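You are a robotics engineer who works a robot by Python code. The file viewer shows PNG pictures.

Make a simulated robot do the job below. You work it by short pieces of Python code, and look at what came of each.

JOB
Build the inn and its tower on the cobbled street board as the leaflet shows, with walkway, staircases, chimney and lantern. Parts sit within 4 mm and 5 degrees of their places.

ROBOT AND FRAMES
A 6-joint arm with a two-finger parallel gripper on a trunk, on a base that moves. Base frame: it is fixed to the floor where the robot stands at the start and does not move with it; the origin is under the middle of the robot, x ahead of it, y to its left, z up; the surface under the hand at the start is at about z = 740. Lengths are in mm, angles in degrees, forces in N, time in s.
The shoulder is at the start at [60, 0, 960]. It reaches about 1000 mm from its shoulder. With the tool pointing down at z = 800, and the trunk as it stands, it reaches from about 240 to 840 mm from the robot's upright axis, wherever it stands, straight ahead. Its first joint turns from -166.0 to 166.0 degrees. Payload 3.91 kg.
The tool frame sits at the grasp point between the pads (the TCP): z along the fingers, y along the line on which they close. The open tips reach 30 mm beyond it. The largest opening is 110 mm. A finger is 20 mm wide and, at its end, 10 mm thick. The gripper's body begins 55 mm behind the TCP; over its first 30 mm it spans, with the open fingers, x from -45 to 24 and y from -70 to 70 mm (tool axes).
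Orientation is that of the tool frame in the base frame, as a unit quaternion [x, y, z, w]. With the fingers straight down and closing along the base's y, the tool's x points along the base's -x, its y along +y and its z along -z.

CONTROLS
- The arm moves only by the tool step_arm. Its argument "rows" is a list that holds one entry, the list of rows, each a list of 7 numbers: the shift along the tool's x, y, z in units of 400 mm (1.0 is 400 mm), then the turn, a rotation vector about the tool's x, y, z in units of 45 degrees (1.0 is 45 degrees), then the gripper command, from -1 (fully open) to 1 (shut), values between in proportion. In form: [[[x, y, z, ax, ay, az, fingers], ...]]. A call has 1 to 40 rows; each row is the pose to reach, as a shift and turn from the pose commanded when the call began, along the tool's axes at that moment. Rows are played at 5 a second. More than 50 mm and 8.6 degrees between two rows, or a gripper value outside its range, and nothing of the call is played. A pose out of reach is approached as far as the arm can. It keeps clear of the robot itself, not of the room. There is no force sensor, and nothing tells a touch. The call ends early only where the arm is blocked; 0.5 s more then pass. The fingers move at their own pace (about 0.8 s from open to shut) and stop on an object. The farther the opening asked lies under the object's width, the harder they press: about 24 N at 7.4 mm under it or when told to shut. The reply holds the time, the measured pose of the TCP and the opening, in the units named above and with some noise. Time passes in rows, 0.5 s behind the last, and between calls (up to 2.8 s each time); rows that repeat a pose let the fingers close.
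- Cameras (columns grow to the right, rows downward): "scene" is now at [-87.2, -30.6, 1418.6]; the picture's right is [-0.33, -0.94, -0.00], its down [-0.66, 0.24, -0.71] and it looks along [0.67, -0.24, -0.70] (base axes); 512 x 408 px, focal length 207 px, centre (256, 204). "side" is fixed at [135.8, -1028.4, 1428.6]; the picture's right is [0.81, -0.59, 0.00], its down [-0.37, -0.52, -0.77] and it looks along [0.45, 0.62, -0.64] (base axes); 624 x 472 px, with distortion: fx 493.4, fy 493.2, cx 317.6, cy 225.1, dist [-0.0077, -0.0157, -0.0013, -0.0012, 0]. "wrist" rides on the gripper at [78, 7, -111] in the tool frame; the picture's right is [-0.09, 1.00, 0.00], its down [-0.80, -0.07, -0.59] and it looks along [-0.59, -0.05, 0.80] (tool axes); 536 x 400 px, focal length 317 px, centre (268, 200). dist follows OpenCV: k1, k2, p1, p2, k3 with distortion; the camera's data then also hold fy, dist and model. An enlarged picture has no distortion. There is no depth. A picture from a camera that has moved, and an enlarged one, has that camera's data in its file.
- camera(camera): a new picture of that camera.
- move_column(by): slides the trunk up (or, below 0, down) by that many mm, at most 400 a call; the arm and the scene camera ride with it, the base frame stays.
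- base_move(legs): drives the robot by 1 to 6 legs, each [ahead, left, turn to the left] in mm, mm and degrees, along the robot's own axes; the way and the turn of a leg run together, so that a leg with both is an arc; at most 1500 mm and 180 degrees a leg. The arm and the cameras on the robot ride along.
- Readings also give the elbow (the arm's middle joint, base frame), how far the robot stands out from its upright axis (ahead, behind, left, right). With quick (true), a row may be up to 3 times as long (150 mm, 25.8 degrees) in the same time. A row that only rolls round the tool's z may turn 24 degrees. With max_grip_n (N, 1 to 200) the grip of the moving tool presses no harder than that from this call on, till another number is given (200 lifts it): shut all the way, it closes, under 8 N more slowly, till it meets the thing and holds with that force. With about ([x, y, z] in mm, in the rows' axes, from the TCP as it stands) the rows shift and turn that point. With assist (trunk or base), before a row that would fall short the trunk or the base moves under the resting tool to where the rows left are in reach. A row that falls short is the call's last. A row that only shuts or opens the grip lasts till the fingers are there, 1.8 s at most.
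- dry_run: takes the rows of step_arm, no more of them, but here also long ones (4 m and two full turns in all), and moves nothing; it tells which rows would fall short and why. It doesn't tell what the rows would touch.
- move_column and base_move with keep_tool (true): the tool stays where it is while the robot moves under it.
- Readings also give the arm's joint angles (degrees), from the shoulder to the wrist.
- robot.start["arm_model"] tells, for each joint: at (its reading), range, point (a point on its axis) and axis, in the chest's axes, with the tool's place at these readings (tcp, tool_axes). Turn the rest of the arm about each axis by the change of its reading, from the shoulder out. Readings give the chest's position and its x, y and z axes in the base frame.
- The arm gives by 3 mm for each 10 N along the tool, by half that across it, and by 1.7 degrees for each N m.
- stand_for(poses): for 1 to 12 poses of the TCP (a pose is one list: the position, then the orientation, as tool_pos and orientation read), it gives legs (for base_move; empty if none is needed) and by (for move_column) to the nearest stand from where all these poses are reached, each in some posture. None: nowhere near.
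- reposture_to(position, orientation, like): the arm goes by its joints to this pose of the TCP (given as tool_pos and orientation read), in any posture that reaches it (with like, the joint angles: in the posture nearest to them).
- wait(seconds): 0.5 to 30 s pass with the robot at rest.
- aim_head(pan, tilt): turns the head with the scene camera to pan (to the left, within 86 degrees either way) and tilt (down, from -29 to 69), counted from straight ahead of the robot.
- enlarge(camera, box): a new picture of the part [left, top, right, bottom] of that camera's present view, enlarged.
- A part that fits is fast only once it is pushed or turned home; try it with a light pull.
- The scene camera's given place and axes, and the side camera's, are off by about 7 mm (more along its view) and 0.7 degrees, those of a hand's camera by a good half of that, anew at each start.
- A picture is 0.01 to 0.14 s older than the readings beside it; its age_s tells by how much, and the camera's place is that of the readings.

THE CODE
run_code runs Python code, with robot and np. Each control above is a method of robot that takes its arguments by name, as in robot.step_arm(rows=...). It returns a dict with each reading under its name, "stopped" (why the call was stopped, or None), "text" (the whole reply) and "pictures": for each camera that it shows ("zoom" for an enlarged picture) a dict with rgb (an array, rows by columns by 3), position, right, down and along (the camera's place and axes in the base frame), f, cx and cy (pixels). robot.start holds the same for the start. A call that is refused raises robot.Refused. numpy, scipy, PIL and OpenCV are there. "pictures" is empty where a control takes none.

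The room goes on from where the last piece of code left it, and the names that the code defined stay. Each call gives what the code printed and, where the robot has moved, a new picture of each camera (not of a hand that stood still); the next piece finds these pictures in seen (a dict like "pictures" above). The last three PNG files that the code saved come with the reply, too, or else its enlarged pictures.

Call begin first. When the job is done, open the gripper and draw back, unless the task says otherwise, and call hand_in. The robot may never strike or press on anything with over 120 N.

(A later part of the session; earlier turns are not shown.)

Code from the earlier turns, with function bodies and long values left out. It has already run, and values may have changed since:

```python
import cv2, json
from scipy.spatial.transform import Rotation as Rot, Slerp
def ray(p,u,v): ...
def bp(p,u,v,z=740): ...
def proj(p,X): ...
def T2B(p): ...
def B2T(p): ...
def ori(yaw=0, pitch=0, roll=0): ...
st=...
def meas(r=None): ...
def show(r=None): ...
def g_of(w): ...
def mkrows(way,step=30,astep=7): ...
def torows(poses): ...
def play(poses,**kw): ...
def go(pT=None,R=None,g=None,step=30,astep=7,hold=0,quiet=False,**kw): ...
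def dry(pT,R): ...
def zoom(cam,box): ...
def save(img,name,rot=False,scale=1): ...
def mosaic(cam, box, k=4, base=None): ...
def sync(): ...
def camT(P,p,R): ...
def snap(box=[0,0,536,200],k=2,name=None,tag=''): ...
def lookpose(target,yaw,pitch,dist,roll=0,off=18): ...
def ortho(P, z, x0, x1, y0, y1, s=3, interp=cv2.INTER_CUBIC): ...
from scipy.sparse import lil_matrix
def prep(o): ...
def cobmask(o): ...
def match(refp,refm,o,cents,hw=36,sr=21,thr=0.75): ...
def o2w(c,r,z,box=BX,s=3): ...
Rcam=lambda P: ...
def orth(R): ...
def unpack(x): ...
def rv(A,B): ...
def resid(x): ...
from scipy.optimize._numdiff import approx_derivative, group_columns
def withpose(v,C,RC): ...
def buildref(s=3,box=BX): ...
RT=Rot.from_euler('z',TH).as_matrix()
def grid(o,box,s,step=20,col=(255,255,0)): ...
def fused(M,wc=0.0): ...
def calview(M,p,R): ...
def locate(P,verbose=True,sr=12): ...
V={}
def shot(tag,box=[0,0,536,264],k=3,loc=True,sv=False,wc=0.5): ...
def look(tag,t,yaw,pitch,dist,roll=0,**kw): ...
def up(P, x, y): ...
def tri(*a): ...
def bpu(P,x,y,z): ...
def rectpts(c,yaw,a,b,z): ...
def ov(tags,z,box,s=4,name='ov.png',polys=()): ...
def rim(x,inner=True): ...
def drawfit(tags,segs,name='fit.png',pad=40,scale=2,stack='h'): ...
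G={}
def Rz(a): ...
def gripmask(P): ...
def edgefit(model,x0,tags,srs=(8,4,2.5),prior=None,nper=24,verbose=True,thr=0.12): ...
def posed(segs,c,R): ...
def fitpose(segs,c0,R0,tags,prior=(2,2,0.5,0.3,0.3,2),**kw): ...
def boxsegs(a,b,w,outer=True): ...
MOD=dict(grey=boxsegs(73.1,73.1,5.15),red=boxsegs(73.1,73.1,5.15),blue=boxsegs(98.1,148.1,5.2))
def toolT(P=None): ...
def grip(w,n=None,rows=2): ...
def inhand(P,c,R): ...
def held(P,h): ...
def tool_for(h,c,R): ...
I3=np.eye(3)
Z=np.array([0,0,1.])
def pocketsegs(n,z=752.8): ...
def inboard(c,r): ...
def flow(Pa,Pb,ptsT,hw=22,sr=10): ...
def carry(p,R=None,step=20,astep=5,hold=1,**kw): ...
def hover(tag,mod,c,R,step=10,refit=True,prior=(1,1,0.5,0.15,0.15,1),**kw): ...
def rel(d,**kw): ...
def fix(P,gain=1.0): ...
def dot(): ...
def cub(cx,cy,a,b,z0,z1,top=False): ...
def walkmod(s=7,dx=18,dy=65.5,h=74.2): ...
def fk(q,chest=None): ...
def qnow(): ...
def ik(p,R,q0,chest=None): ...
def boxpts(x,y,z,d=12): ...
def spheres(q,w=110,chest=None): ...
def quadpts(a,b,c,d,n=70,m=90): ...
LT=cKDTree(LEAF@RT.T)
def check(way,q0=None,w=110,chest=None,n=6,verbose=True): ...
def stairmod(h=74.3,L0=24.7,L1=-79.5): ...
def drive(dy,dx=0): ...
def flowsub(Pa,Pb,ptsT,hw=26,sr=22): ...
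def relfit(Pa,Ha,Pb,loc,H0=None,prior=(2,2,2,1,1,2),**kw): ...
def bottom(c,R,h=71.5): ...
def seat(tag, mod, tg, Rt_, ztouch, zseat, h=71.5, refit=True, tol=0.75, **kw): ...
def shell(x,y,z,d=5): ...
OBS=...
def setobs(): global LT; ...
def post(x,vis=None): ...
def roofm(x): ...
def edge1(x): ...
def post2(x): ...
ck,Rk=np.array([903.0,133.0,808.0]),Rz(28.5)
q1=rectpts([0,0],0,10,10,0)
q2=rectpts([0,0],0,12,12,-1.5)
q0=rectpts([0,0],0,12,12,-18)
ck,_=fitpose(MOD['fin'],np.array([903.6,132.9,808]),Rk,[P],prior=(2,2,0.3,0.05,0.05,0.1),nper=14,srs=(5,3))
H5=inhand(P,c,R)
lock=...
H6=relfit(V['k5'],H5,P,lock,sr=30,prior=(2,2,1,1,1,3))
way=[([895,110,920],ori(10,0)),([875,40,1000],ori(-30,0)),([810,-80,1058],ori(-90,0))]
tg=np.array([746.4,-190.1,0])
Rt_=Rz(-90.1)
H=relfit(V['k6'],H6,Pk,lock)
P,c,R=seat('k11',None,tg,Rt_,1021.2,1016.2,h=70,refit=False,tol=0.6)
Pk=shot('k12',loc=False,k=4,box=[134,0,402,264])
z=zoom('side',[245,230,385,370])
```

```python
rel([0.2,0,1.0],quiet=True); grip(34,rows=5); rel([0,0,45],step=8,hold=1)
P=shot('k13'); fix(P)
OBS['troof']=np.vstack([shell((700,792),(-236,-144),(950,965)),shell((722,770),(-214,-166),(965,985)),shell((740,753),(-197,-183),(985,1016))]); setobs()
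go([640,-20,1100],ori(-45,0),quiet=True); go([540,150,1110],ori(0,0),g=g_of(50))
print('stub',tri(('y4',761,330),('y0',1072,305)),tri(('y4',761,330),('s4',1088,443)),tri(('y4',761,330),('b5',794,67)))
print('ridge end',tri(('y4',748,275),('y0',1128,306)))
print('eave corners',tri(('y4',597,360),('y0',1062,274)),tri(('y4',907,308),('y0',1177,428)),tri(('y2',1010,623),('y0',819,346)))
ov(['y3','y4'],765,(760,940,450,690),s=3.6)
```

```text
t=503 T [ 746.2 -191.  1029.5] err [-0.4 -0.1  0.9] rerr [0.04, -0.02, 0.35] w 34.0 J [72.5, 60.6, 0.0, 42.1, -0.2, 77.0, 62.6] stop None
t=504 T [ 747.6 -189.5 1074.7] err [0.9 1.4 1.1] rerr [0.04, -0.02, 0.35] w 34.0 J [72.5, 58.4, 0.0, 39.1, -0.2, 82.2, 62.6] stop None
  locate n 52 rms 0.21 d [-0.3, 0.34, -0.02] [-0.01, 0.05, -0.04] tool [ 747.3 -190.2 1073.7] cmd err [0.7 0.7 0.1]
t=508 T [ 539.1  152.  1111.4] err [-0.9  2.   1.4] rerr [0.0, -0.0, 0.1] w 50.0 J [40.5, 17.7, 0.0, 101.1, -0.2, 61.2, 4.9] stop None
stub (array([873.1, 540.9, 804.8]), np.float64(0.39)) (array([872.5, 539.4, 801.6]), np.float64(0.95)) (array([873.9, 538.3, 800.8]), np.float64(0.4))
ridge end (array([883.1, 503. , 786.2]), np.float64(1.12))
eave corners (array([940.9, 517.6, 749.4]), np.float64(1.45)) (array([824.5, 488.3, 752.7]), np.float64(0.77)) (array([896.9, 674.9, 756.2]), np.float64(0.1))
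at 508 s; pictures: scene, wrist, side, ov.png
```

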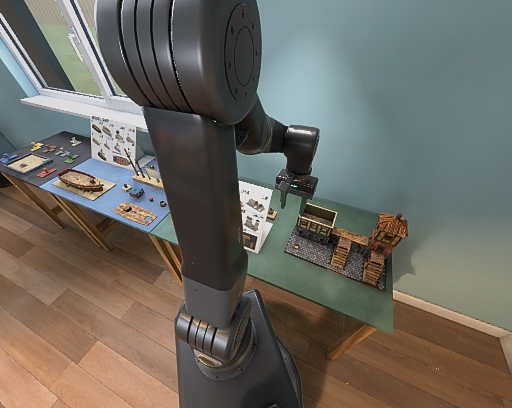

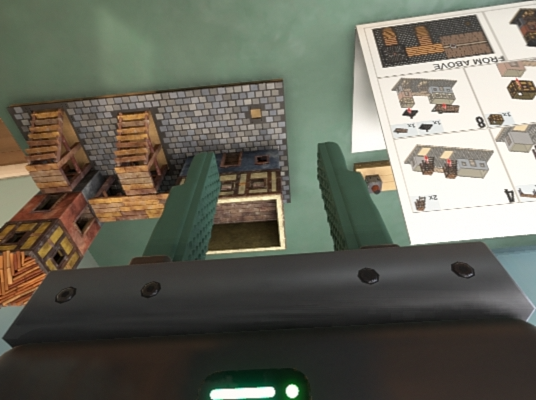

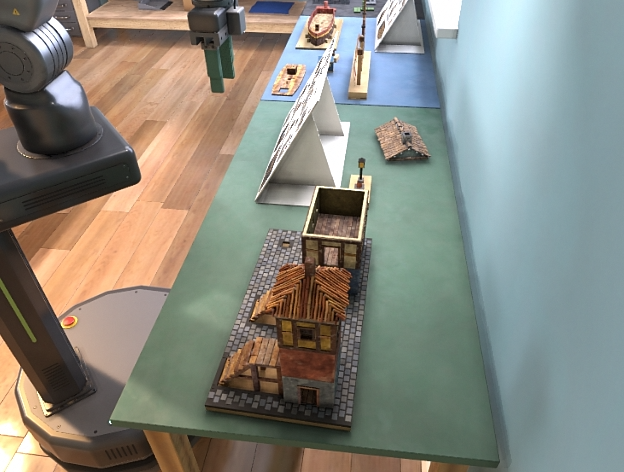

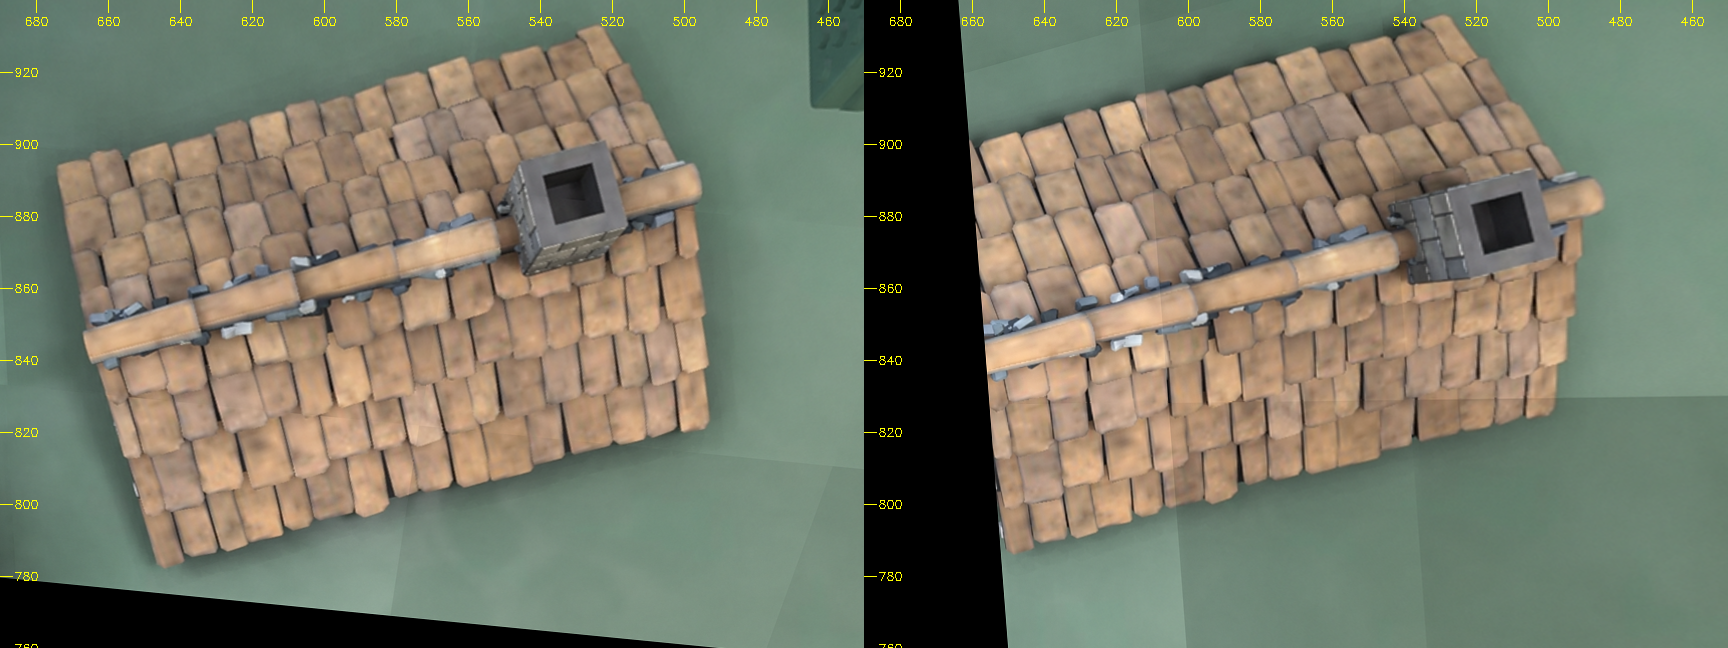

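```python
drive(400,-2)
OBS['roof']=np.vstack([shell((782,940),(485,678),(738,760)),shell((835,895),(495,668),(760,802))]); OBS['lant']=shell((752,802),(268,380),(738,835)); setobs()
vs=[('f1',[872,505,755],100,25,225),('f2',[868,540,780],100,0,215),('f3',[845,655,755],-78,25,225)]
way=[([700,540,1110],ori(45,0)),([850,520,1060],ori(100,0))]+[lookpose(*v[1:]) for v in vs[:2]]+[([860,600,950],ori(10,0)),([850,680,940],ori(-78,10)),lookpose(*vs[2][1:])]
check(way,w=50,n=4);
```

```text
t=511 T [ 517.5  556.6 1111.5] err [0. 0. 0.] rerr [0.0, 0.0, 0.0] w 50.0 J [40.6, 17.8, 0.0, 101.0, -0.1, 61.2, 4.9] stop None
base [454.6, 315.6, 0.6] old-table frame [117.3 541.7   0. ]
[ 700  540 1110] q [ 44.   39.4  68.5  -0.   72.1 -43.4] ikerr 0.0 jmargin 43 leaflet {'fing': 72}
[ 850  520 1060] q [  45.9   62.9   32.7   -0.    84.4 -100.3] ikerr 0.0 jmargin 31 leaflet {'body': 73, 'fing': 64}
[885.1 470.9 851.9] q [  56.2   93.6   -0.5   23.4   95.8 -110. ] ikerr 0.0 jmargin -3 leaflet {'fore': -1, 'wrist': 42, 'body': 35, 'cam': 80, 'fing': 26}
[872.9 552.6 873.5] q [ 43.4  78.4  31.   -0.   70.6 -97.8] ikerr 0.0 jmargin 10 leaflet {'fore': 32, 'wrist': 47, 'body': 39, 'cam': 84, 'fing': 25}
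[860 600 950] q [39.6 70.3 35.7 -0.  74.1 -4. ] ikerr 0.0 jmargin 31 leaflet {'fore': 69, 'wrist': 74, 'body': 44, 'cam': 82, 'fing': 60}
[850 680 940] q [ 30.4  70.5  39.5 -10.6  70.9  96.8] ikerr 0.0 jmargin 37 leaflet {'fore': 86, 'wrist': 84, 'body': 57, 'cam': 78}
[830.7 688.6 851.9] q [ 25.6  77.3  46.2 -28.   63.2 112.2] ikerr 0.0 jmargin 40 leaflet {'fore': 59, 'wrist': 89, 'body': 70, 'fing': 26}
at 511 s; pictures: scene, wrist, side
```

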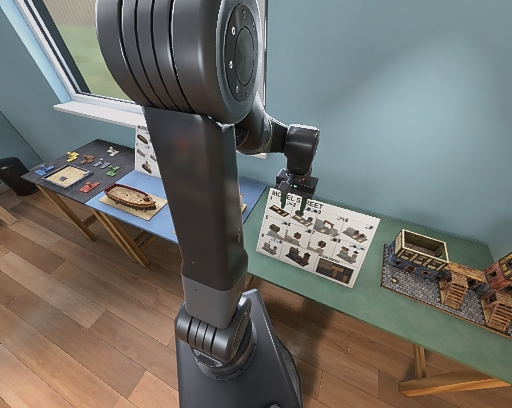

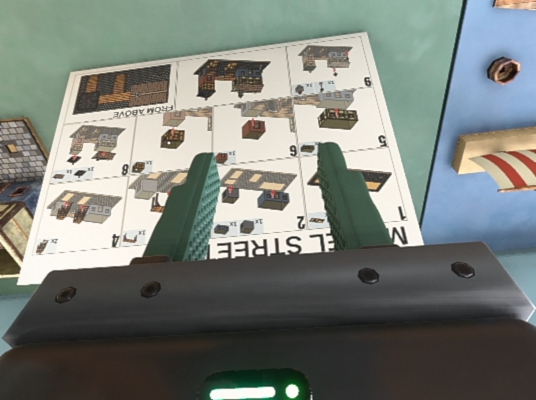

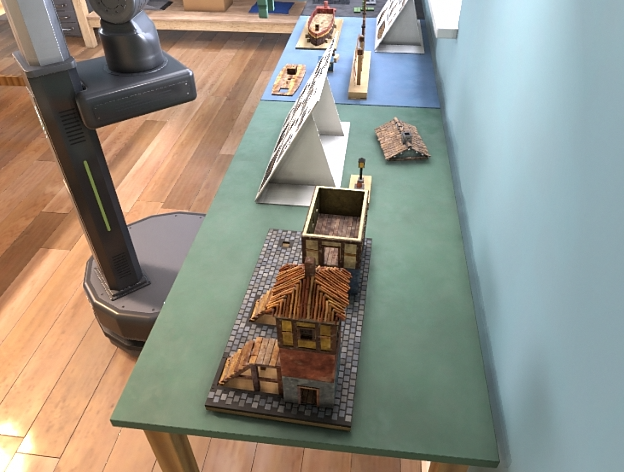

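```python
way=[([700,540,1110],ori(45,0)),([840,520,1060],ori(95,0)),([850,450,900],ori(90,15)),([870,545,875],ori(103.5,0)),([855,610,930],ori(10,0)),([850,690,920],ori(-78,10)),([830,715,850],ori(-76,28))]
q=check(way,w=50,n=4); check([([860,600,900],ori(-76,0)),([873,540,860],ori(-76,0)),([873,540,813],ori(-76,0))],q0=q,w=45,n=3)
```

```text
[ 700  540 1110] q [ 44.   39.4  68.5  -0.   72.1 -43.4] ikerr 0.0 jmargin 43 leaflet {'fing': 72}
[ 840  520 1060] q [ 45.9  61.2  36.1  -0.   82.7 -95.3] ikerr 0.0 jmargin 32 leaflet {'body': 84, 'fing': 64}
[850 450 900] q [  55.8   76.6   28.8   15.1   77.8 -103.8] ikerr 0.0 jmargin 27 leaflet {'wrist': 89, 'body': 77, 'fing': 76}
[870 545 875] q [  43.9   77.8   32.    -0.    70.2 -101.9] ikerr 0.0 jmargin 28 leaflet {'fore': 70, 'wrist': 74, 'body': 51, 'fing': 43}
[855 610 930] q [38.7 71.  37.6 -0.  71.4 -3.1] ikerr 0.0 jmargin 32 leaflet {'fore': 73, 'wrist': 77, 'body': 48, 'cam': 70, 'fing': 56}
[850 690 920] q [ 29.6  72.3  39.1 -10.7  69.7  97.8] ikerr 0.0 jmargin 37 leaflet {'fore': 89, 'wrist': 83, 'body': 58, 'cam': 68, 'fing': 89}
[830 715 850] q [ 22.9  78.6  44.9 -30.9  64.6 114.2] ikerr 0.0 jmargin 39 leaflet {'fore': 72, 'wrist': 88, 'body': 69, 'fing': 39}
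[860 600 900] q [39.6 74.  36.2 -0.  69.8 82. ] ikerr 0.0 jmargin 34 leaflet {'fore': 65, 'wrist': 80, 'body': 55, 'fing': 35}
[873 540 860] q [44.3 79.7 30.5 -0.  69.9 77.2] ikerr 0.0 jmargin 28 leaflet {'fore': 67, 'wrist': 71, 'body': 44, 'fing': 28}
[873 540 813] q [44.4 84.1 28.8 -0.  67.2 77.2] ikerr 0.0 jmargin 27 leaflet {'fore': 32, 'wrist': 71, 'body': 44, 'fing': 0}
at 511 s; pictures: none, as the robot has not moved
```

```python
go(*way[0],quiet=True); go(*way[1],quiet=True); go(*way[2],hold=2); shot('f1',loc=False,k=4,box=[100,0,436,250])
go(*way[3],hold=2); shot('f2',loc=False,k=4,box=[100,0,436,250])
go(*way[4],quiet=True); go(*way[5],quiet=True); go(*way[6],hold=2); shot('f3',loc=False,k=4,box=[100,0,436,250])
save(V['f1']['rgb'][250:],'f1.png',True); save(V['f3']['rgb'][:900],'f3.png',True)
```

```text
t=517 T [847.8 449.9 898.6] err [-2.2 -0.1 -1.4] rerr [0.2, 0.06, 0.24] w 50.0 J [55.8, 75.7, 0.0, 30.5, 15.2, 77.0, -104.2] stop None
t=518 T [869.8 545.3 877.1] err [-0.2  0.3  2.1] rerr [-0.13, 0.39, 0.19] w 50.0 J [43.9, 77.1, 0.0, 33.0, -0.1, 70.2, -101.9] stop None
t=526 T [828.4 714.5 849. ] err [-1.6 -0.5 -1. ] rerr [-0.09, 0.22, 0.01] w 50.0 J [22.9, 78.2, 0.0, 45.9, -31.1, 64.3, 114.5] stop None
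at 526 s; pictures: scene, wrist, side, f1.png, f3.png
```

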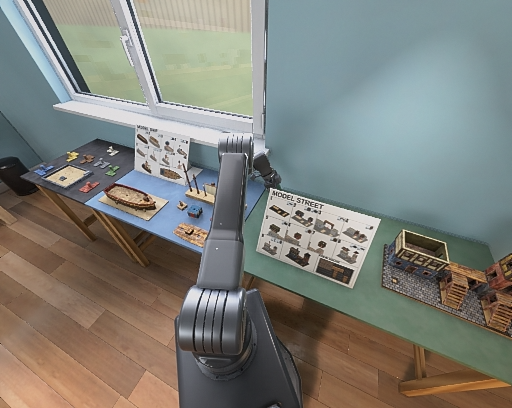

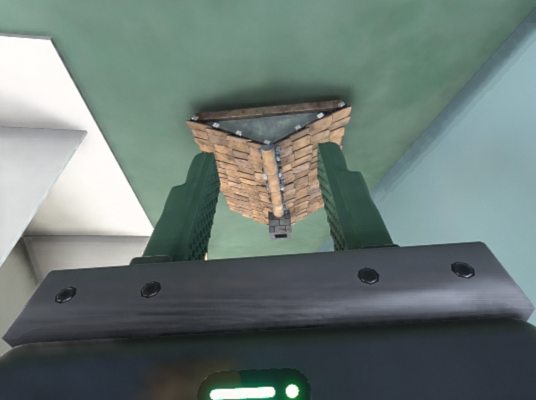

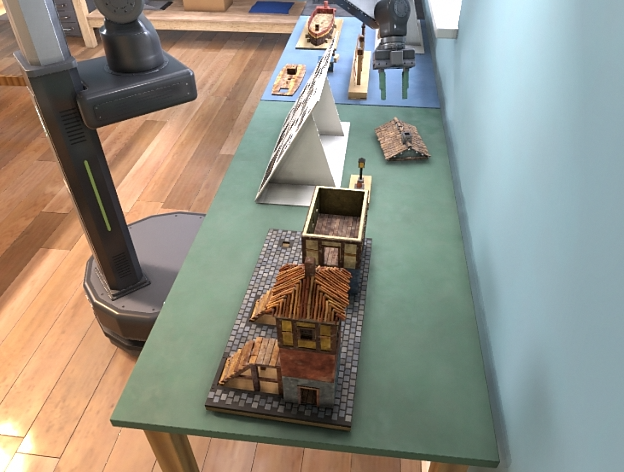

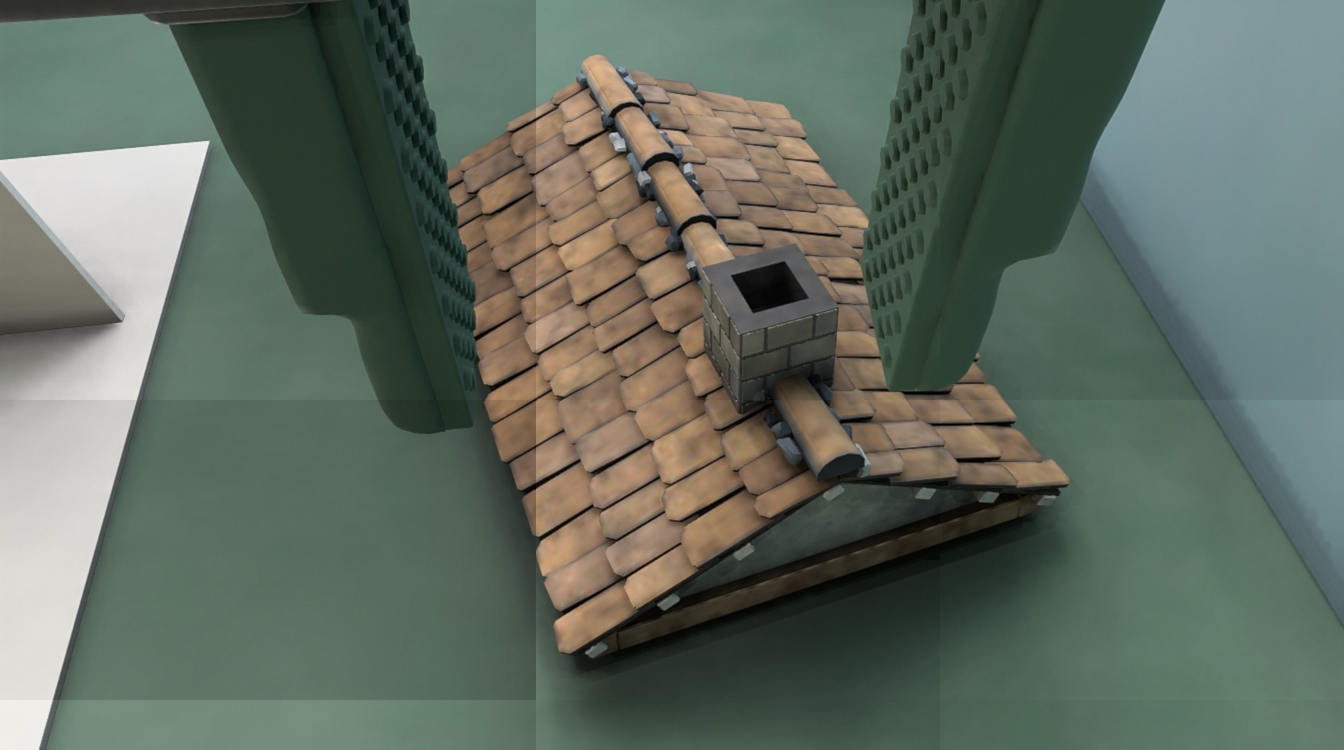

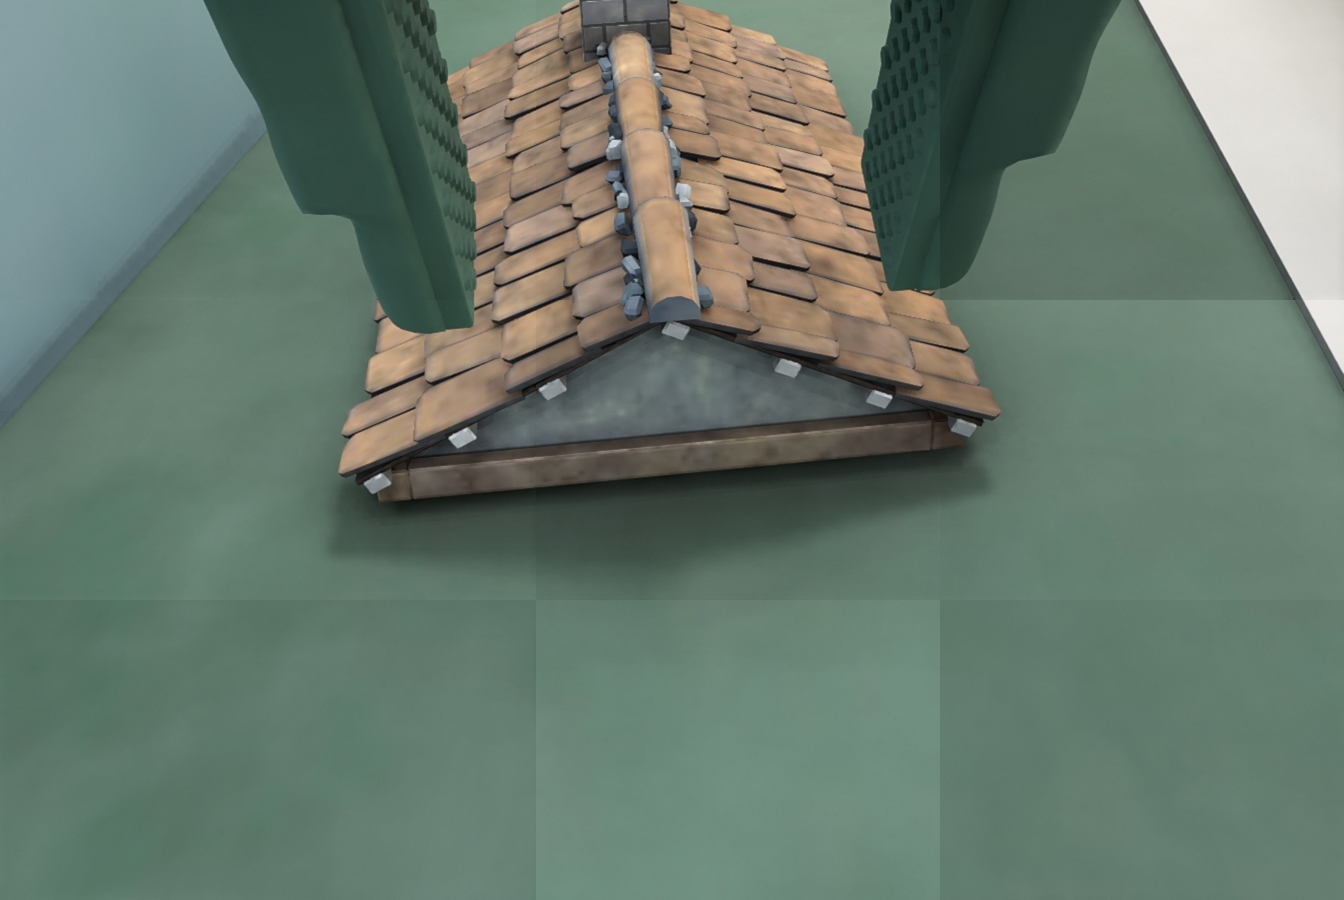

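```python
A=np.array([bpu('f1',620,649,743),bpu('f1',1022,517,743)]); B=np.array([bpu('f3',412,599,743),bpu('f3',933,549,743)])
print(A,np.linalg.norm(A[0]-A[1]),B,np.linalg.norm(B[0]-B[1]))
cf=(A.mean(0)+B.mean(0))/2; d_=B.mean(0)-A.mean(0); yf=np.degrees(np.arctan2(d_[1],d_[0]))-90
print('centre',cf,'len',np.linalg.norm(d_),'yaw',yf,np.degrees(np.arctan2(*(A[1]-A[0])[[1,0]])),np.degrees(np.arctan2(*(B[0]-B[1])[[1,0]])))
for t in (['f1','f2'],['y3','y4'],['f1','f2','y3','y4']):
    x=edgefit(rim,[873.3,539.5,yf,22.5,22.5,801.5,4.8],t,srs=(10,5,3),nper=14); print('   stub in roof frame',np.round(Rz(yf).T@(np.r_[x[:2],743]-cf),2).tolist())
G['stub']=x
drawfit(['f1','f2','y3','y4'],rim(x),pad=30,scale=1.7)
```

```text
[[836.2 494.8 743. ]
 [930.3 519.  743. ]] 97.11751969311953 [[889.3 669.4 743. ]
 [795.  645.1 743. ]] 97.4124782222825
centre [862.7 582.1 743. ] len 155.86973340216468 yaw 15.278670231624702 14.383544749533389 14.491995363748353
  fit [873.98, 538.24, 14.67, 22.41, 22.56, 803.08, 4.97] n 198 med 0.55
   stub in roof frame [-0.69, -45.26, 0.0]
  fit [873.17, 539.01, 13.82, 22.79, 22.89, 800.71, 5.15] n 218 med 0.58
   stub in roof frame [-1.27, -44.3, 0.0]
  fit [873.63, 539.59, 14.81, 22.59, 22.9, 801.75, 5.06] n 355 med 0.70
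   stub in roof frame [-0.67, -43.86, 0.0]
at 526 s; pictures: fit.png
```

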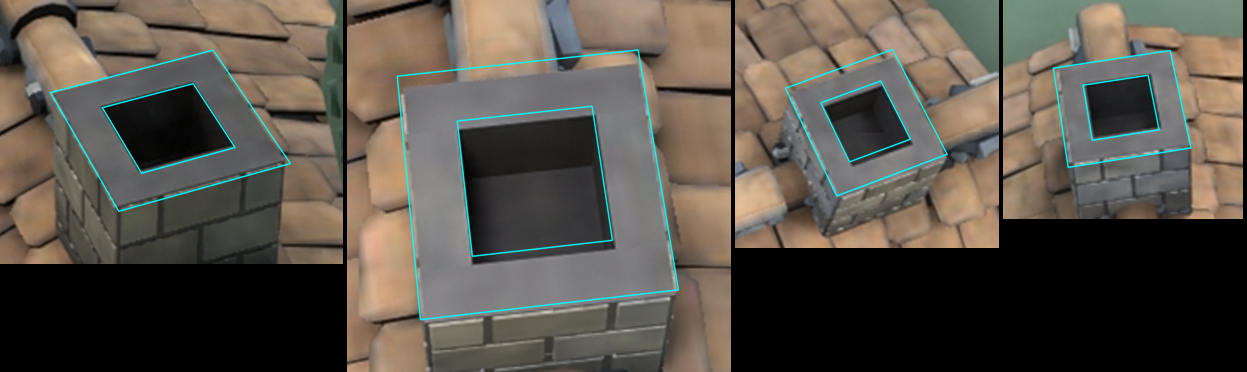

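```python
def patch(P,o,u,v,half,s=5):
    n=int(half*s); a,b=np.meshgrid(np.arange(-n,n)+.5,np.arange(-n,n)+.5)
    X=(o+a.reshape(-1,1)/s*u+b.reshape(-1,1)/s*v)@RT.T; uv=(proj(P,X)-.5).reshape(2*n,2*n,2).astype('f4'); Hh,W=P['rgb'].shape[:2]
    if uv.min()<1 or uv[...,0].max()>W-2 or uv[...,1].max()>Hh-2: return None
    if 'mask' not in P: P['mask']=cv2.erode(gripmask(P),np.ones((7,7)))
    if cv2.remap(P['mask'],uv[...,0],uv[...,1],cv2.INTER_NEAREST).min()==0: return None
    return prep(cv2.remap(P['rgb'],uv[...,0],uv[...,1],cv2.INTER_CUBIC))
def ties(tags,frames,half=7,sr=3.2,thr=0.62,s=5):
    ob=[]; pts=[]
    for o,u,v in frames:
        ps=[(i,patch(V[t],o,u,v,half+sr,s)) for i,t in enumerate(tags)]; ps=[(i,p) for i,p in ps if p is not None]
        if len(ps)<2: continue
        m=int((half+sr)*s)-int(half*s); i0,p0=ps[0]; T=p0[m:-m,m:-m]; L=[(i0,o)]
        for i,p in ps[1:]:
            res=cv2.matchTemplate(p,T,cv2.TM_CCOEFF_NORMED); y,x=np.unravel_index(res.argmax(),res.shape)
            if res[y,x]<thr or min(x,y)==0 or max(x,y)==2*m: continue
            dx=0.5*(res[y,x-1]-res[y,x+1])/(res[y,x-1]-2*res[y,x]+res[y,x+1]); dy=0.5*(res[y-1,x]-res[y+1,x])/(res[y-1,x]-2*res[y,x]+res[y+1,x])
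            L.append((i,o+(x+dx-m)/s*u+(y+dy-m)/s*v))
        if len(L)>=2:
            for i,X in L: ob.append((i,len(pts),*proj(V[tags[i]],T2B(X))[0]))
            pts.append(o)
    return np.array(ob),np.array(pts)
def miniba(tags,ob,pts,sp=0.6,sa=0.08):
    nv=len(tags); vi=ob[:,0].astype(int); pi=ob[:,1].astype(int); Ps=[V[t] for t in tags]
    def cams(x): return [calview(P,P['pt']+x[6*i:6*i+3],Rot.from_rotvec(x[6*i+3:6*i+6],degrees=True).as_matrix()@P['Rt']) for i,P in enumerate(Ps)]
    def f(x):
        X=(pts+x[6*nv:].reshape(-1,3))@RT.T; r=np.zeros((len(ob),2))
        for i,Q in enumerate(cams(x)):
            k=vi==i
            if k.any(): r[k]=(proj(Q,X[pi[k]])-ob[k,2:])/0.7
        r=r.ravel(); r=np.sign(r)*np.sqrt(2*np.log1p(r*r/2))
        return np.r_[r,(x[:6*nv].reshape(-1,6)/[sp,sp,sp,sa,sa,sa]).ravel(),x[6*nv:]/8]
    n=6*nv+pts.size; x=np.zeros(n); Sp=lil_matrix((len(f(x)),n),dtype=int)
    for k in range(len(ob)): Sp[2*k:2*k+2,6*vi[k]:6*vi[k]+6]=1; Sp[2*k:2*k+2,6*nv+3*pi[k]:6*nv+3*pi[k]+3]=1
    for k in range(n): Sp[2*len(ob)+k,k]=1
    Sp=Sp.tocsr(); g=group_columns(Sp); lam=1e-3
    for it in range(25):
        J=approx_derivative(f,x,method='2-point',abs_step=1e-4,sparsity=(Sp,g)); r=f(x); A=(J.T@J).toarray()
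        for _ in range(8):
            xn=x-np.linalg.solve(A+lam*np.diag(np.diag(A)),J.T@r)
            if (f(xn)**2).sum()<(r**2).sum(): x=xn; lam/=5; break
            lam*=10
    print('ties',np.bincount(vi),'med px',np.median(np.abs(f(x)[:2*len(ob)]))*0.7); print(np.round(np.c_[x[:6*nv].reshape(-1,6)[:,:3]@RT,x[:6*nv].reshape(-1,6)[:,3:]@RT],2).tolist())
    return cams(x),pts+x[6*nv:].reshape(-1,3)
Rf=Rz(14.45); sl=np.arctan(0.55)
frames=[(cf+Rf@[sx*x,y,785-743-0.55*x],Rf@[sx*np.cos(sl),0,-np.sin(sl)],Rf@[0,1,0]) for sx in (-1,1) for x in (16,24,32,40,48) for y in np.arange(-70,71,8)]
tags=['y3','f2','f1','y4','f3']
ob,pts=ties(tags,frames); cams,ptsf=miniba(tags,ob,pts)
for t,Q in zip(tags,cams): V[t+'b']=Q
print('dz of tiles',np.percentile((ptsf-pts)[:,2],[10,50,90]))
A=np.array([bpu('f1b',620,649,743),bpu('f1b',1022,517,743)]); B=np.array([bpu('f3b',412,599,743),bpu('f3b',933,549,743)])
cf=(A.mean(0)+B.mean(0))/2; d_=B.mean(0)-A.mean(0); yf=np.degrees(np.arctan2(d_[1],d_[0]))-90
print('centre',cf,'len',np.linalg.norm(d_),'yaw',yf,np.degrees(np.arctan2(*(A[1]-A[0])[[1,0]])),np.degrees(np.arctan2(*(B[0]-B[1])[[1,0]])),np.linalg.norm(A[0]-A[1]),np.linalg.norm(B[0]-B[1]))
x=edgefit(rim,[873.5,539.3,14.5,22.5,22.5,801.5,4.9],['f1b','f2b','y3b','y4b'],srs=(10,5,3),nper=14); print('   stub in roof frame',np.round(Rf.T@(np.r_[x[:2],743]-cf),2).tolist()); G['stub']=x
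drawfit(['f1b','f2b','y3b','y4b'],rim(x),pad=30,scale=1.4)
```

```text
ties [169  86  22 164   3] med px 0.09653713714033935
[[0.42, -0.22, -0.18, -0.01, -0.05, 0.03], [-0.88, 0.64, 0.34, 0.02, -0.01, 0.01], [-0.4, -0.1, 0.19, 0.02, 0.04, -0.06], [-0.02, -0.14, 0.23, -0.02, 0.03, 0.03], [0.19, 0.11, -0.18, 0.01, -0.0, 0.02]]
dz of tiles [-1.4 -0.4  0.6]
centre [862.6 582.3 743. ] len 156.03603710741774 yaw 15.033006247253738 14.297230146802969 14.504968879895031 97.16618164240964 97.29842125086067
  fit [873.08, 539.33, 14.41, 22.53, 22.6, 802.24, 5.01] n 437 med 0.53
   stub in roof frame [-0.55, -44.19, 0.0]
at 526 s; pictures: fit.png
```

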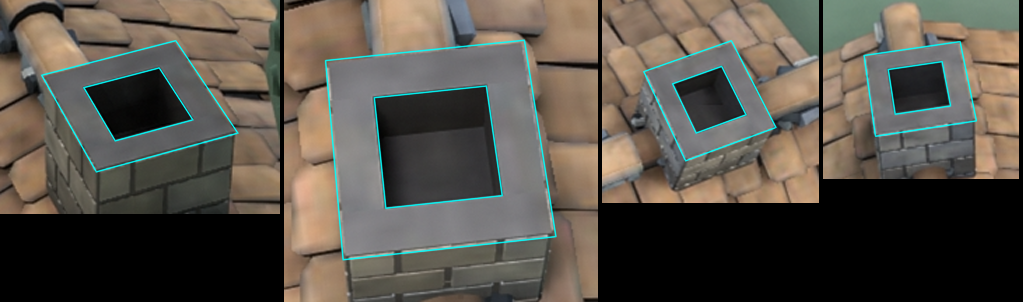

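```python
MOD['stub']=boxsegs(22.55,22.55,5.0); cq,Rq=np.array([873.08,539.33,802.2]),Rz(14.42)
fix(V['f3'],0.6)
way=[([850,690,920],ori(-60,5)),([860,600,930],ori(20,0)),([873,539.3,870],ori(104.42,0))]
for p,R in way: go(p,R,g=g_of(42),quiet=True,hold=1)
P=shot('f4',loc=False,k=4,box=[134,0,402,264]); c,R=fitpose(MOD['stub'],cq,Rq,[P],prior=(2,2,0.5,0.05,0.05,0.2),nper=14,srs=(14,6,3))
fix(P,0.8); go([c[0],c[1],830],step=10,hold=2)
P=shot('f5',loc=False,k=4,box=[134,0,402,264]); c,R=fitpose(MOD['stub'],c,Rq,[P],prior=(2,2,0.5,0.05,0.05,0.2),nper=14,srs=(14,6,3)); h=inhand(P,c,R)
d=toolT(P)[1]@[h[0][0],h[0][1],0]; rel([0.7*d[0],0.7*d[1],-(13-h[0][2]+30)*0-(h[0][2]-11)],step=6,hold=2)
P=shot('f6',loc=False,k=4,box=[100,0,436,264]); c,R=fitpose(MOD['stub'],c,Rq,[P],prior=(2,2,0.7,0.05,0.05,0.2),nper=14,srs=(14,6,3)); H5=inhand(P,c,R)
drawfit([P],posed(MOD['stub'],c,R),pad=330,scale=0.8)
```

```text
fit [0.49, -0.82, -0.09, 0.0, 0.0, 0.06] n 108 med 0.35
  part at [873.57, 538.51, 802.11] yaw,pitch,roll [14.48, -0.0, 0.0]
t=535 T [872.6 539.6 830. ] err [-1.   1.1  0. ] rerr [0.04, -0.07, -0.22] w 41.9 J [44.4, 81.8, 0.0, 30.5, 0.0, 67.6, -103.0] stop None
  fit [-0.85, -0.07, -0.31, -0.01, -0.0, 0.04] n 110 med 0.53
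  part at [872.72, 538.44, 801.8] yaw,pitch,roll [14.46, -0.0, -0.01]
  in hand [0.68, 0.26, 27.77] rot [-90.32, 0.08, 179.99]
t=536 T [872.6 538.8 813.1] err [-0.9  0.8 -0.1] rerr [0.04, -0.07, -0.22] w 41.9 J [44.4, 83.4, 0.0, 29.8, 0.0, 66.7, -103.0] stop None
  fit [0.31, 0.13, -0.73, -0.0, -0.0, 0.01] n 112 med 0.62
  part at [873.03, 538.56, 801.07] yaw,pitch,roll [14.43, -0.0, -0.01]
  in hand [-0.13, 0.0, 12.03] rot [-90.29, 0.02, 179.91]
at 536 s; pictures: scene, wrist, side, fit.png
```

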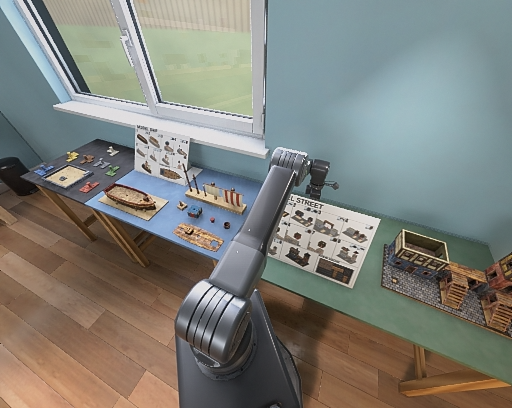

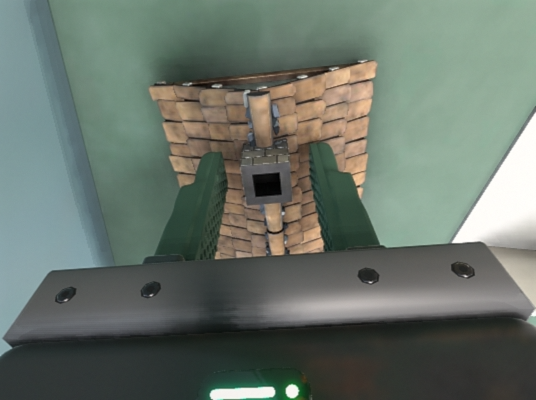

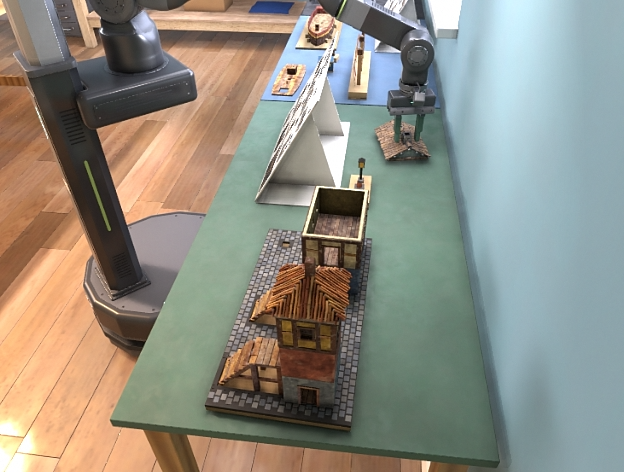

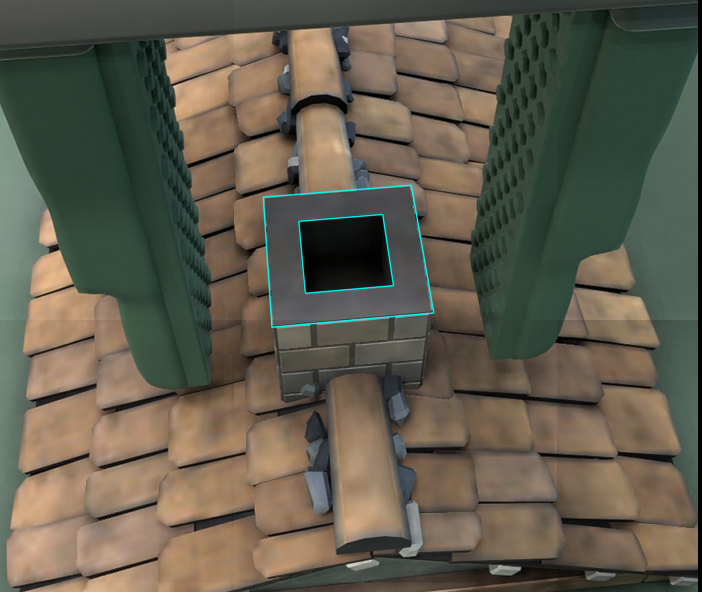

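```python
tags=['f2','f6','f5','f4','f1','y3','y4']
ob,pts=ties(tags,frames); cams,ptsf=miniba(tags,ob,pts)
for t,Q in zip(tags,cams): V[t+'c']=Q
x=edgefit(rim,[873.1,539,14.42,22.5,22.5,802,5],[t+'c' for t in tags],srs=(12,5,3),nper=14)
cq=np.array([x[0],x[1],x[5]]); Rq=Rz(14.42)
A=np.array([bpu('f1c',620,649,x[5]-59.2),bpu('f1c',1022,517,x[5]-59.2)]); print('beam in stub frame',(A-cq)@Rq)
H5=inhand(V['f6c'],cq,Rq); MOD['stub']=boxsegs((x[3]+x[4])/2,(x[3]+x[4])/2,x[6])
locf=(ptsf-cq)@Rq; seen6=np.unique(ob[ob[:,0]==1,1]).astype(int); locf=locf[seen6]; print(len(locf))
grip(0,rows=6)
P=shot('f7',loc=False,k=4,box=[100,0,436,264])
H6=relfit(V['f6'],H5,P,locf,sr=20,prior=(2,2,1,1,1,3)); print(H6[0],Rot.from_matrix(H6[1]).as_euler('ZYX',degrees=True))
rel([0,0,5],step=2,hold=2)
P=shot('f8',loc=False,k=4,box=[100,0,436,264]); H=relfit(V['f7'],H6,P,locf,sr=30,prior=(2,2,2,3,3,3))
r=robot.wait(seconds=4); st['last']=r
P=shot('f9',loc=False,k=4,box=[100,0,436,264]); H=relfit(V['f7'],H6,P,locf,sr=30,prior=(2,2,2,3,3,3)); dot()
```

```text
ties [118  23  36  92  83 129  60] med px 0.1325549845298972
[[-0.6, 0.07, 0.24, -0.02, 0.02, -0.01], [0.22, 0.64, 0.29, 0.01, 0.01, 0.03], [0.61, 0.49, 0.07, 0.04, -0.02, 0.04], [-0.21, 0.18, -0.01, -0.01, 0.01, -0.02], [-0.34, -0.58, 0.01, -0.04, 0.01, -0.03], [0.54, -0.62, -0.08, -0.02, -0.04, 0.03], [0.14, -0.38, 0.19, -0.03, 0.01, -0.02]]
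  fit [873.32, 538.81, 14.63, 22.33, 22.32, 801.96, 4.86] n 769 med 0.44
beam in stub frame [[-47.3 -33.8 -59.2]
 [ 49.9 -33.9 -59.2]]
  in hand [0.27, 0.04, 11.42] rot [-90.24, 0.02, 179.9]
23
t=538 T [873.  539.1 813. ] err [-0.5  1.1 -0.2] rerr [0.02, 0.3, -0.22] w 21.5 J [44.4, 83.6, 0.0, 29.4, 0.0, 67.2, -103.0] stop None
  relfit n 23 d [0.63, -0.06, -0.28, 0.28, -0.0, -0.07] med 0.3
[ 0.9 -0.  11.1] [-90.3   0.3 179.9]
t=539 T [872.6 539.4 817. ] err [-0.9  1.4 -1.2] rerr [0.02, 0.3, -0.22] w 21.5 J [44.4, 83.1, 0.0, 29.8, 0.0, 67.3, -103.0] stop None
  relfit n 23 d [0.01, -0.02, -0.02, -0.02, 0.0, -0.01] med 0.01
  relfit n 23 d [0.03, -0.05, -0.09, -0.15, -0.0, -0.05] med 0.07
at 543 s; pictures: scene, wrist, side, dot.png
```

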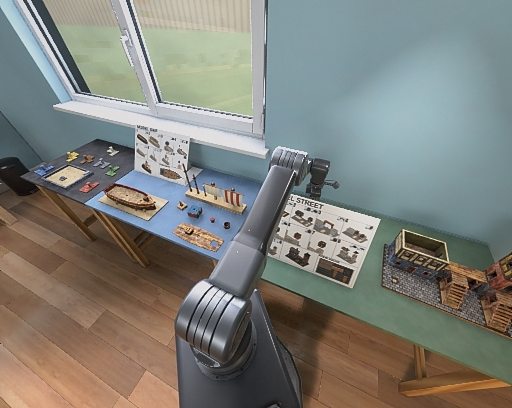

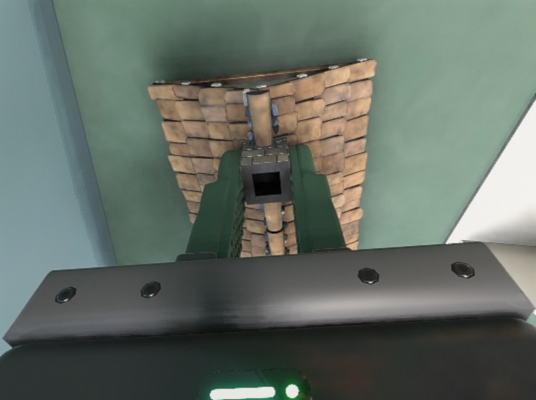

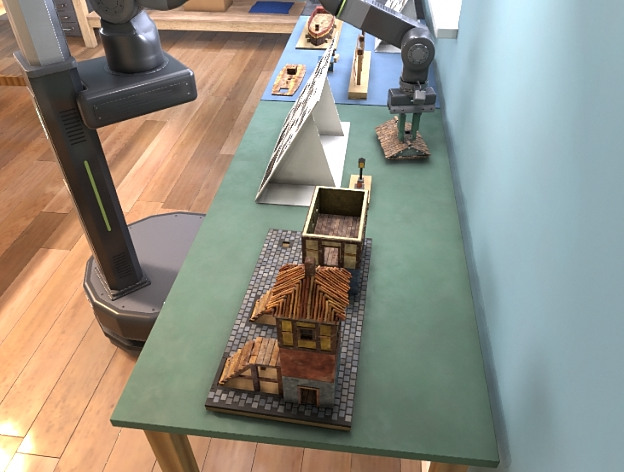

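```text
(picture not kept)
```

```python
OBS.pop('roof'); setobs()
carry([868,540,880],step=10,quiet=True); carry([860,540,900],ori(90,0),quiet=True)
r=st['last']; cp=np.array(r['chest position']); cR=np.array(r['chest axes']).T
for dy in (0,-150,-250,-330):
    ch=(cp+Rz(-43)@[0,dy,0],cR); X=spheres(qnow(),22,ch); print(dy,{k:int((LT.query(v[:,:3])[0]-v[:,3]).min()) for k,v in X.items()},B2T(fk(qnow(),ch)[0]))
drive(-300,0); assert abs(st['last']['gripper_width']-21.5)<1
carry([865,220,985],quiet=True,step=15); carry([790,80,985],quiet=True)
tg=np.array([747.9,33.95,0]); Rt_=Rz(-0.15)
P,c,R=hover('f10',None,tg+[0,0,972],Rt_,step=15,refit=False); fix(P,0.9)
Pk=shot('f11',loc=False,k=4,box=[100,0,436,264]); H=relfit(V['f7'],H6,Pk,locf,sr=30,prior=(2,2,2,3,3,3))
P,c,R=hover('f12',None,tg+Z*957,Rt_,step=6,refit=False); fix(P,0.7)
drawfit([P],list(posed(rim([0,44.3,0,106,156,-59.2,0],False),c,R))+list(posed(MOD['upper'],np.array([747.8,78.2,885.7]),Rt_)),pad=150,scale=1)
```

```text
0 {'upper': 230, 'fore': 80, 'wrist': 85, 'body': 63, 'cam': 128, 'fing': 108} [859.9 542.3 900.7]
-150 {'upper': 230, 'fore': 80, 'wrist': 84, 'body': 63, 'cam': 127, 'fing': 52} [865.9 392.4 900.7]
-250 {'upper': 229, 'fore': 80, 'wrist': 85, 'body': 63, 'cam': 125, 'fing': 55} [869.9 292.5 900.7]
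-330 {'upper': 229, 'fore': 80, 'wrist': 84, 'body': 63, 'cam': 123, 'fing': 66} [873.1 212.6 900.7]
t=548 T [868.  237.8 899.4] err [0. 0. 0.] rerr [0.0, 0.0, 0.0] w 21.5 J [44.2, 73.6, 0.0, 36.7, 0.1, 69.5, -88.9] stop None
base [244.5, 98.5, 0.0] old-table frame [115.4 238.7   0. ]
  locate n 195 rms 0.22 d [0.45, -0.87, -1.19] [0.02, 0.17, 0.05] tool [746.7  31.9 982.3] cmd err [-1.1 -3.  -0.8]
  -> f10 off target [-1.11, -2.99, -0.8] rot [-0.01, -0.01, 0.32] meas err [-2.2 -3.   0.9] w 21.5
  relfit n 23 d [0.07, -0.02, -0.26, -0.13, 0.04, 0.0] med 0.29
  locate n 197 rms 0.22 d [0.21, -0.24, -0.59] [0.04, 0.13, 0.06] tool [748.5  35.5 967.9] cmd err [0.6 0.6 0.1]
  -> f12 off target [0.62, 0.6, 0.06] rot [-0.04, 0.06, -0.24] meas err [0.2 2.3 0.5] w 21.5
at 555 s; pictures: scene, wrist, side, fit.png
```

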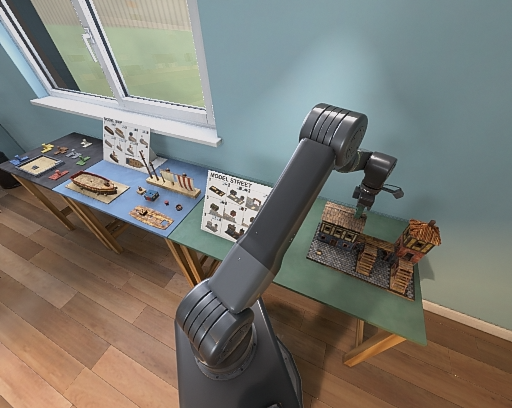

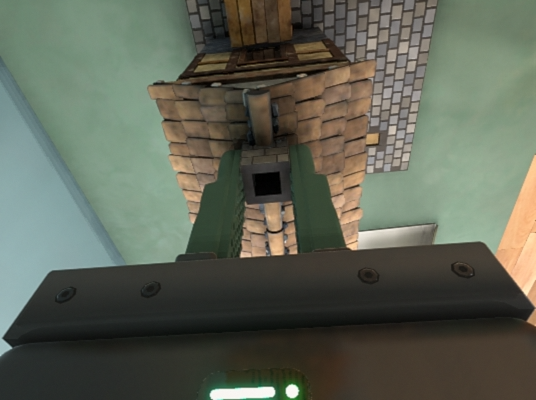

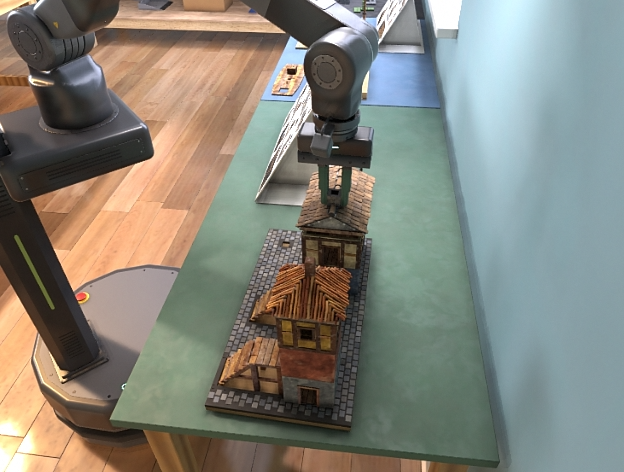

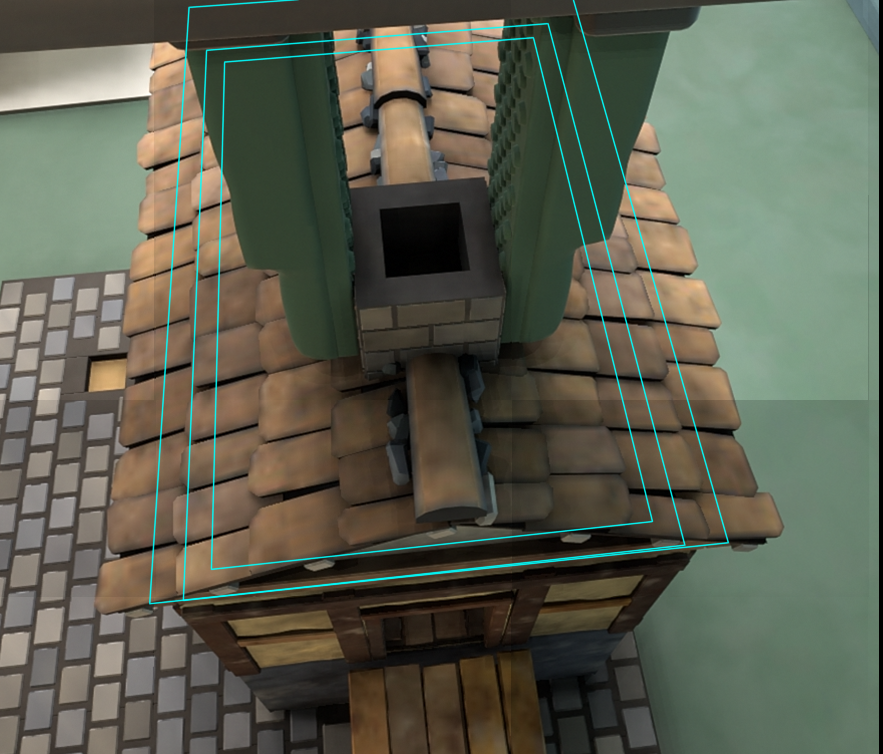

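```python
tg=np.array([747.55,33.95,0])
P,c,R=seat('f13',None,tg,Rt_,949.9,944.9,h=64,refit=False,tol=0.55)
Pk=shot('f14',loc=False,k=4,box=[100,0,436,264]); Hk=relfit(V['f7'],H6,Pk,locf,sr=30,prior=(2,2,2,3,3,3))
z=zoom('side',[280,160,400,270]); save(z['rgb'],'z.png')
```

```text
locate n 198 rms 0.19 d [0.23, -0.38, -0.01] [-0.02, 0.05, -0.02] tool [747.7  35.  962.7] cmd err [0.1 0.1 0.1]
  -> f13a off target [0.1, 0.07, 0.07] rot [-0.11, -0.0, -0.21] meas err [0.2 0.5 0. ] w 21.5
   bottom off [0.11, -0.05]
  locate n 207 rms 0.21 d [0.03, -0.06, -0.53] [-0.02, 0.19, -0.03] tool [747.   35.1 958.5] cmd err [-0.6  0.2  0.2]
  -> f13b off target [-0.58, 0.16, 0.22] rot [0.06, 0.1, -0.25] meas err [-1.5  0.5  1. ] w 21.5
  locate n 198 rms 0.18 d [-0.03, 0.83, 0.19] [-0.01, 0.01, 0.02] tool [746.7  35.6 955.3] cmd err [-0.8  0.7  1.1]
  -> f13c off target [-0.82, 0.66, 1.08] rot [-0.13, -0.03, -0.2] meas err [-1.2  0.5  1.2] w 21.5
  relfit n 23 d [0.1, 0.07, -0.2, -0.03, -0.02, 0.07] med 0.49
at 558 s; pictures: scene, wrist, side, z.png
```

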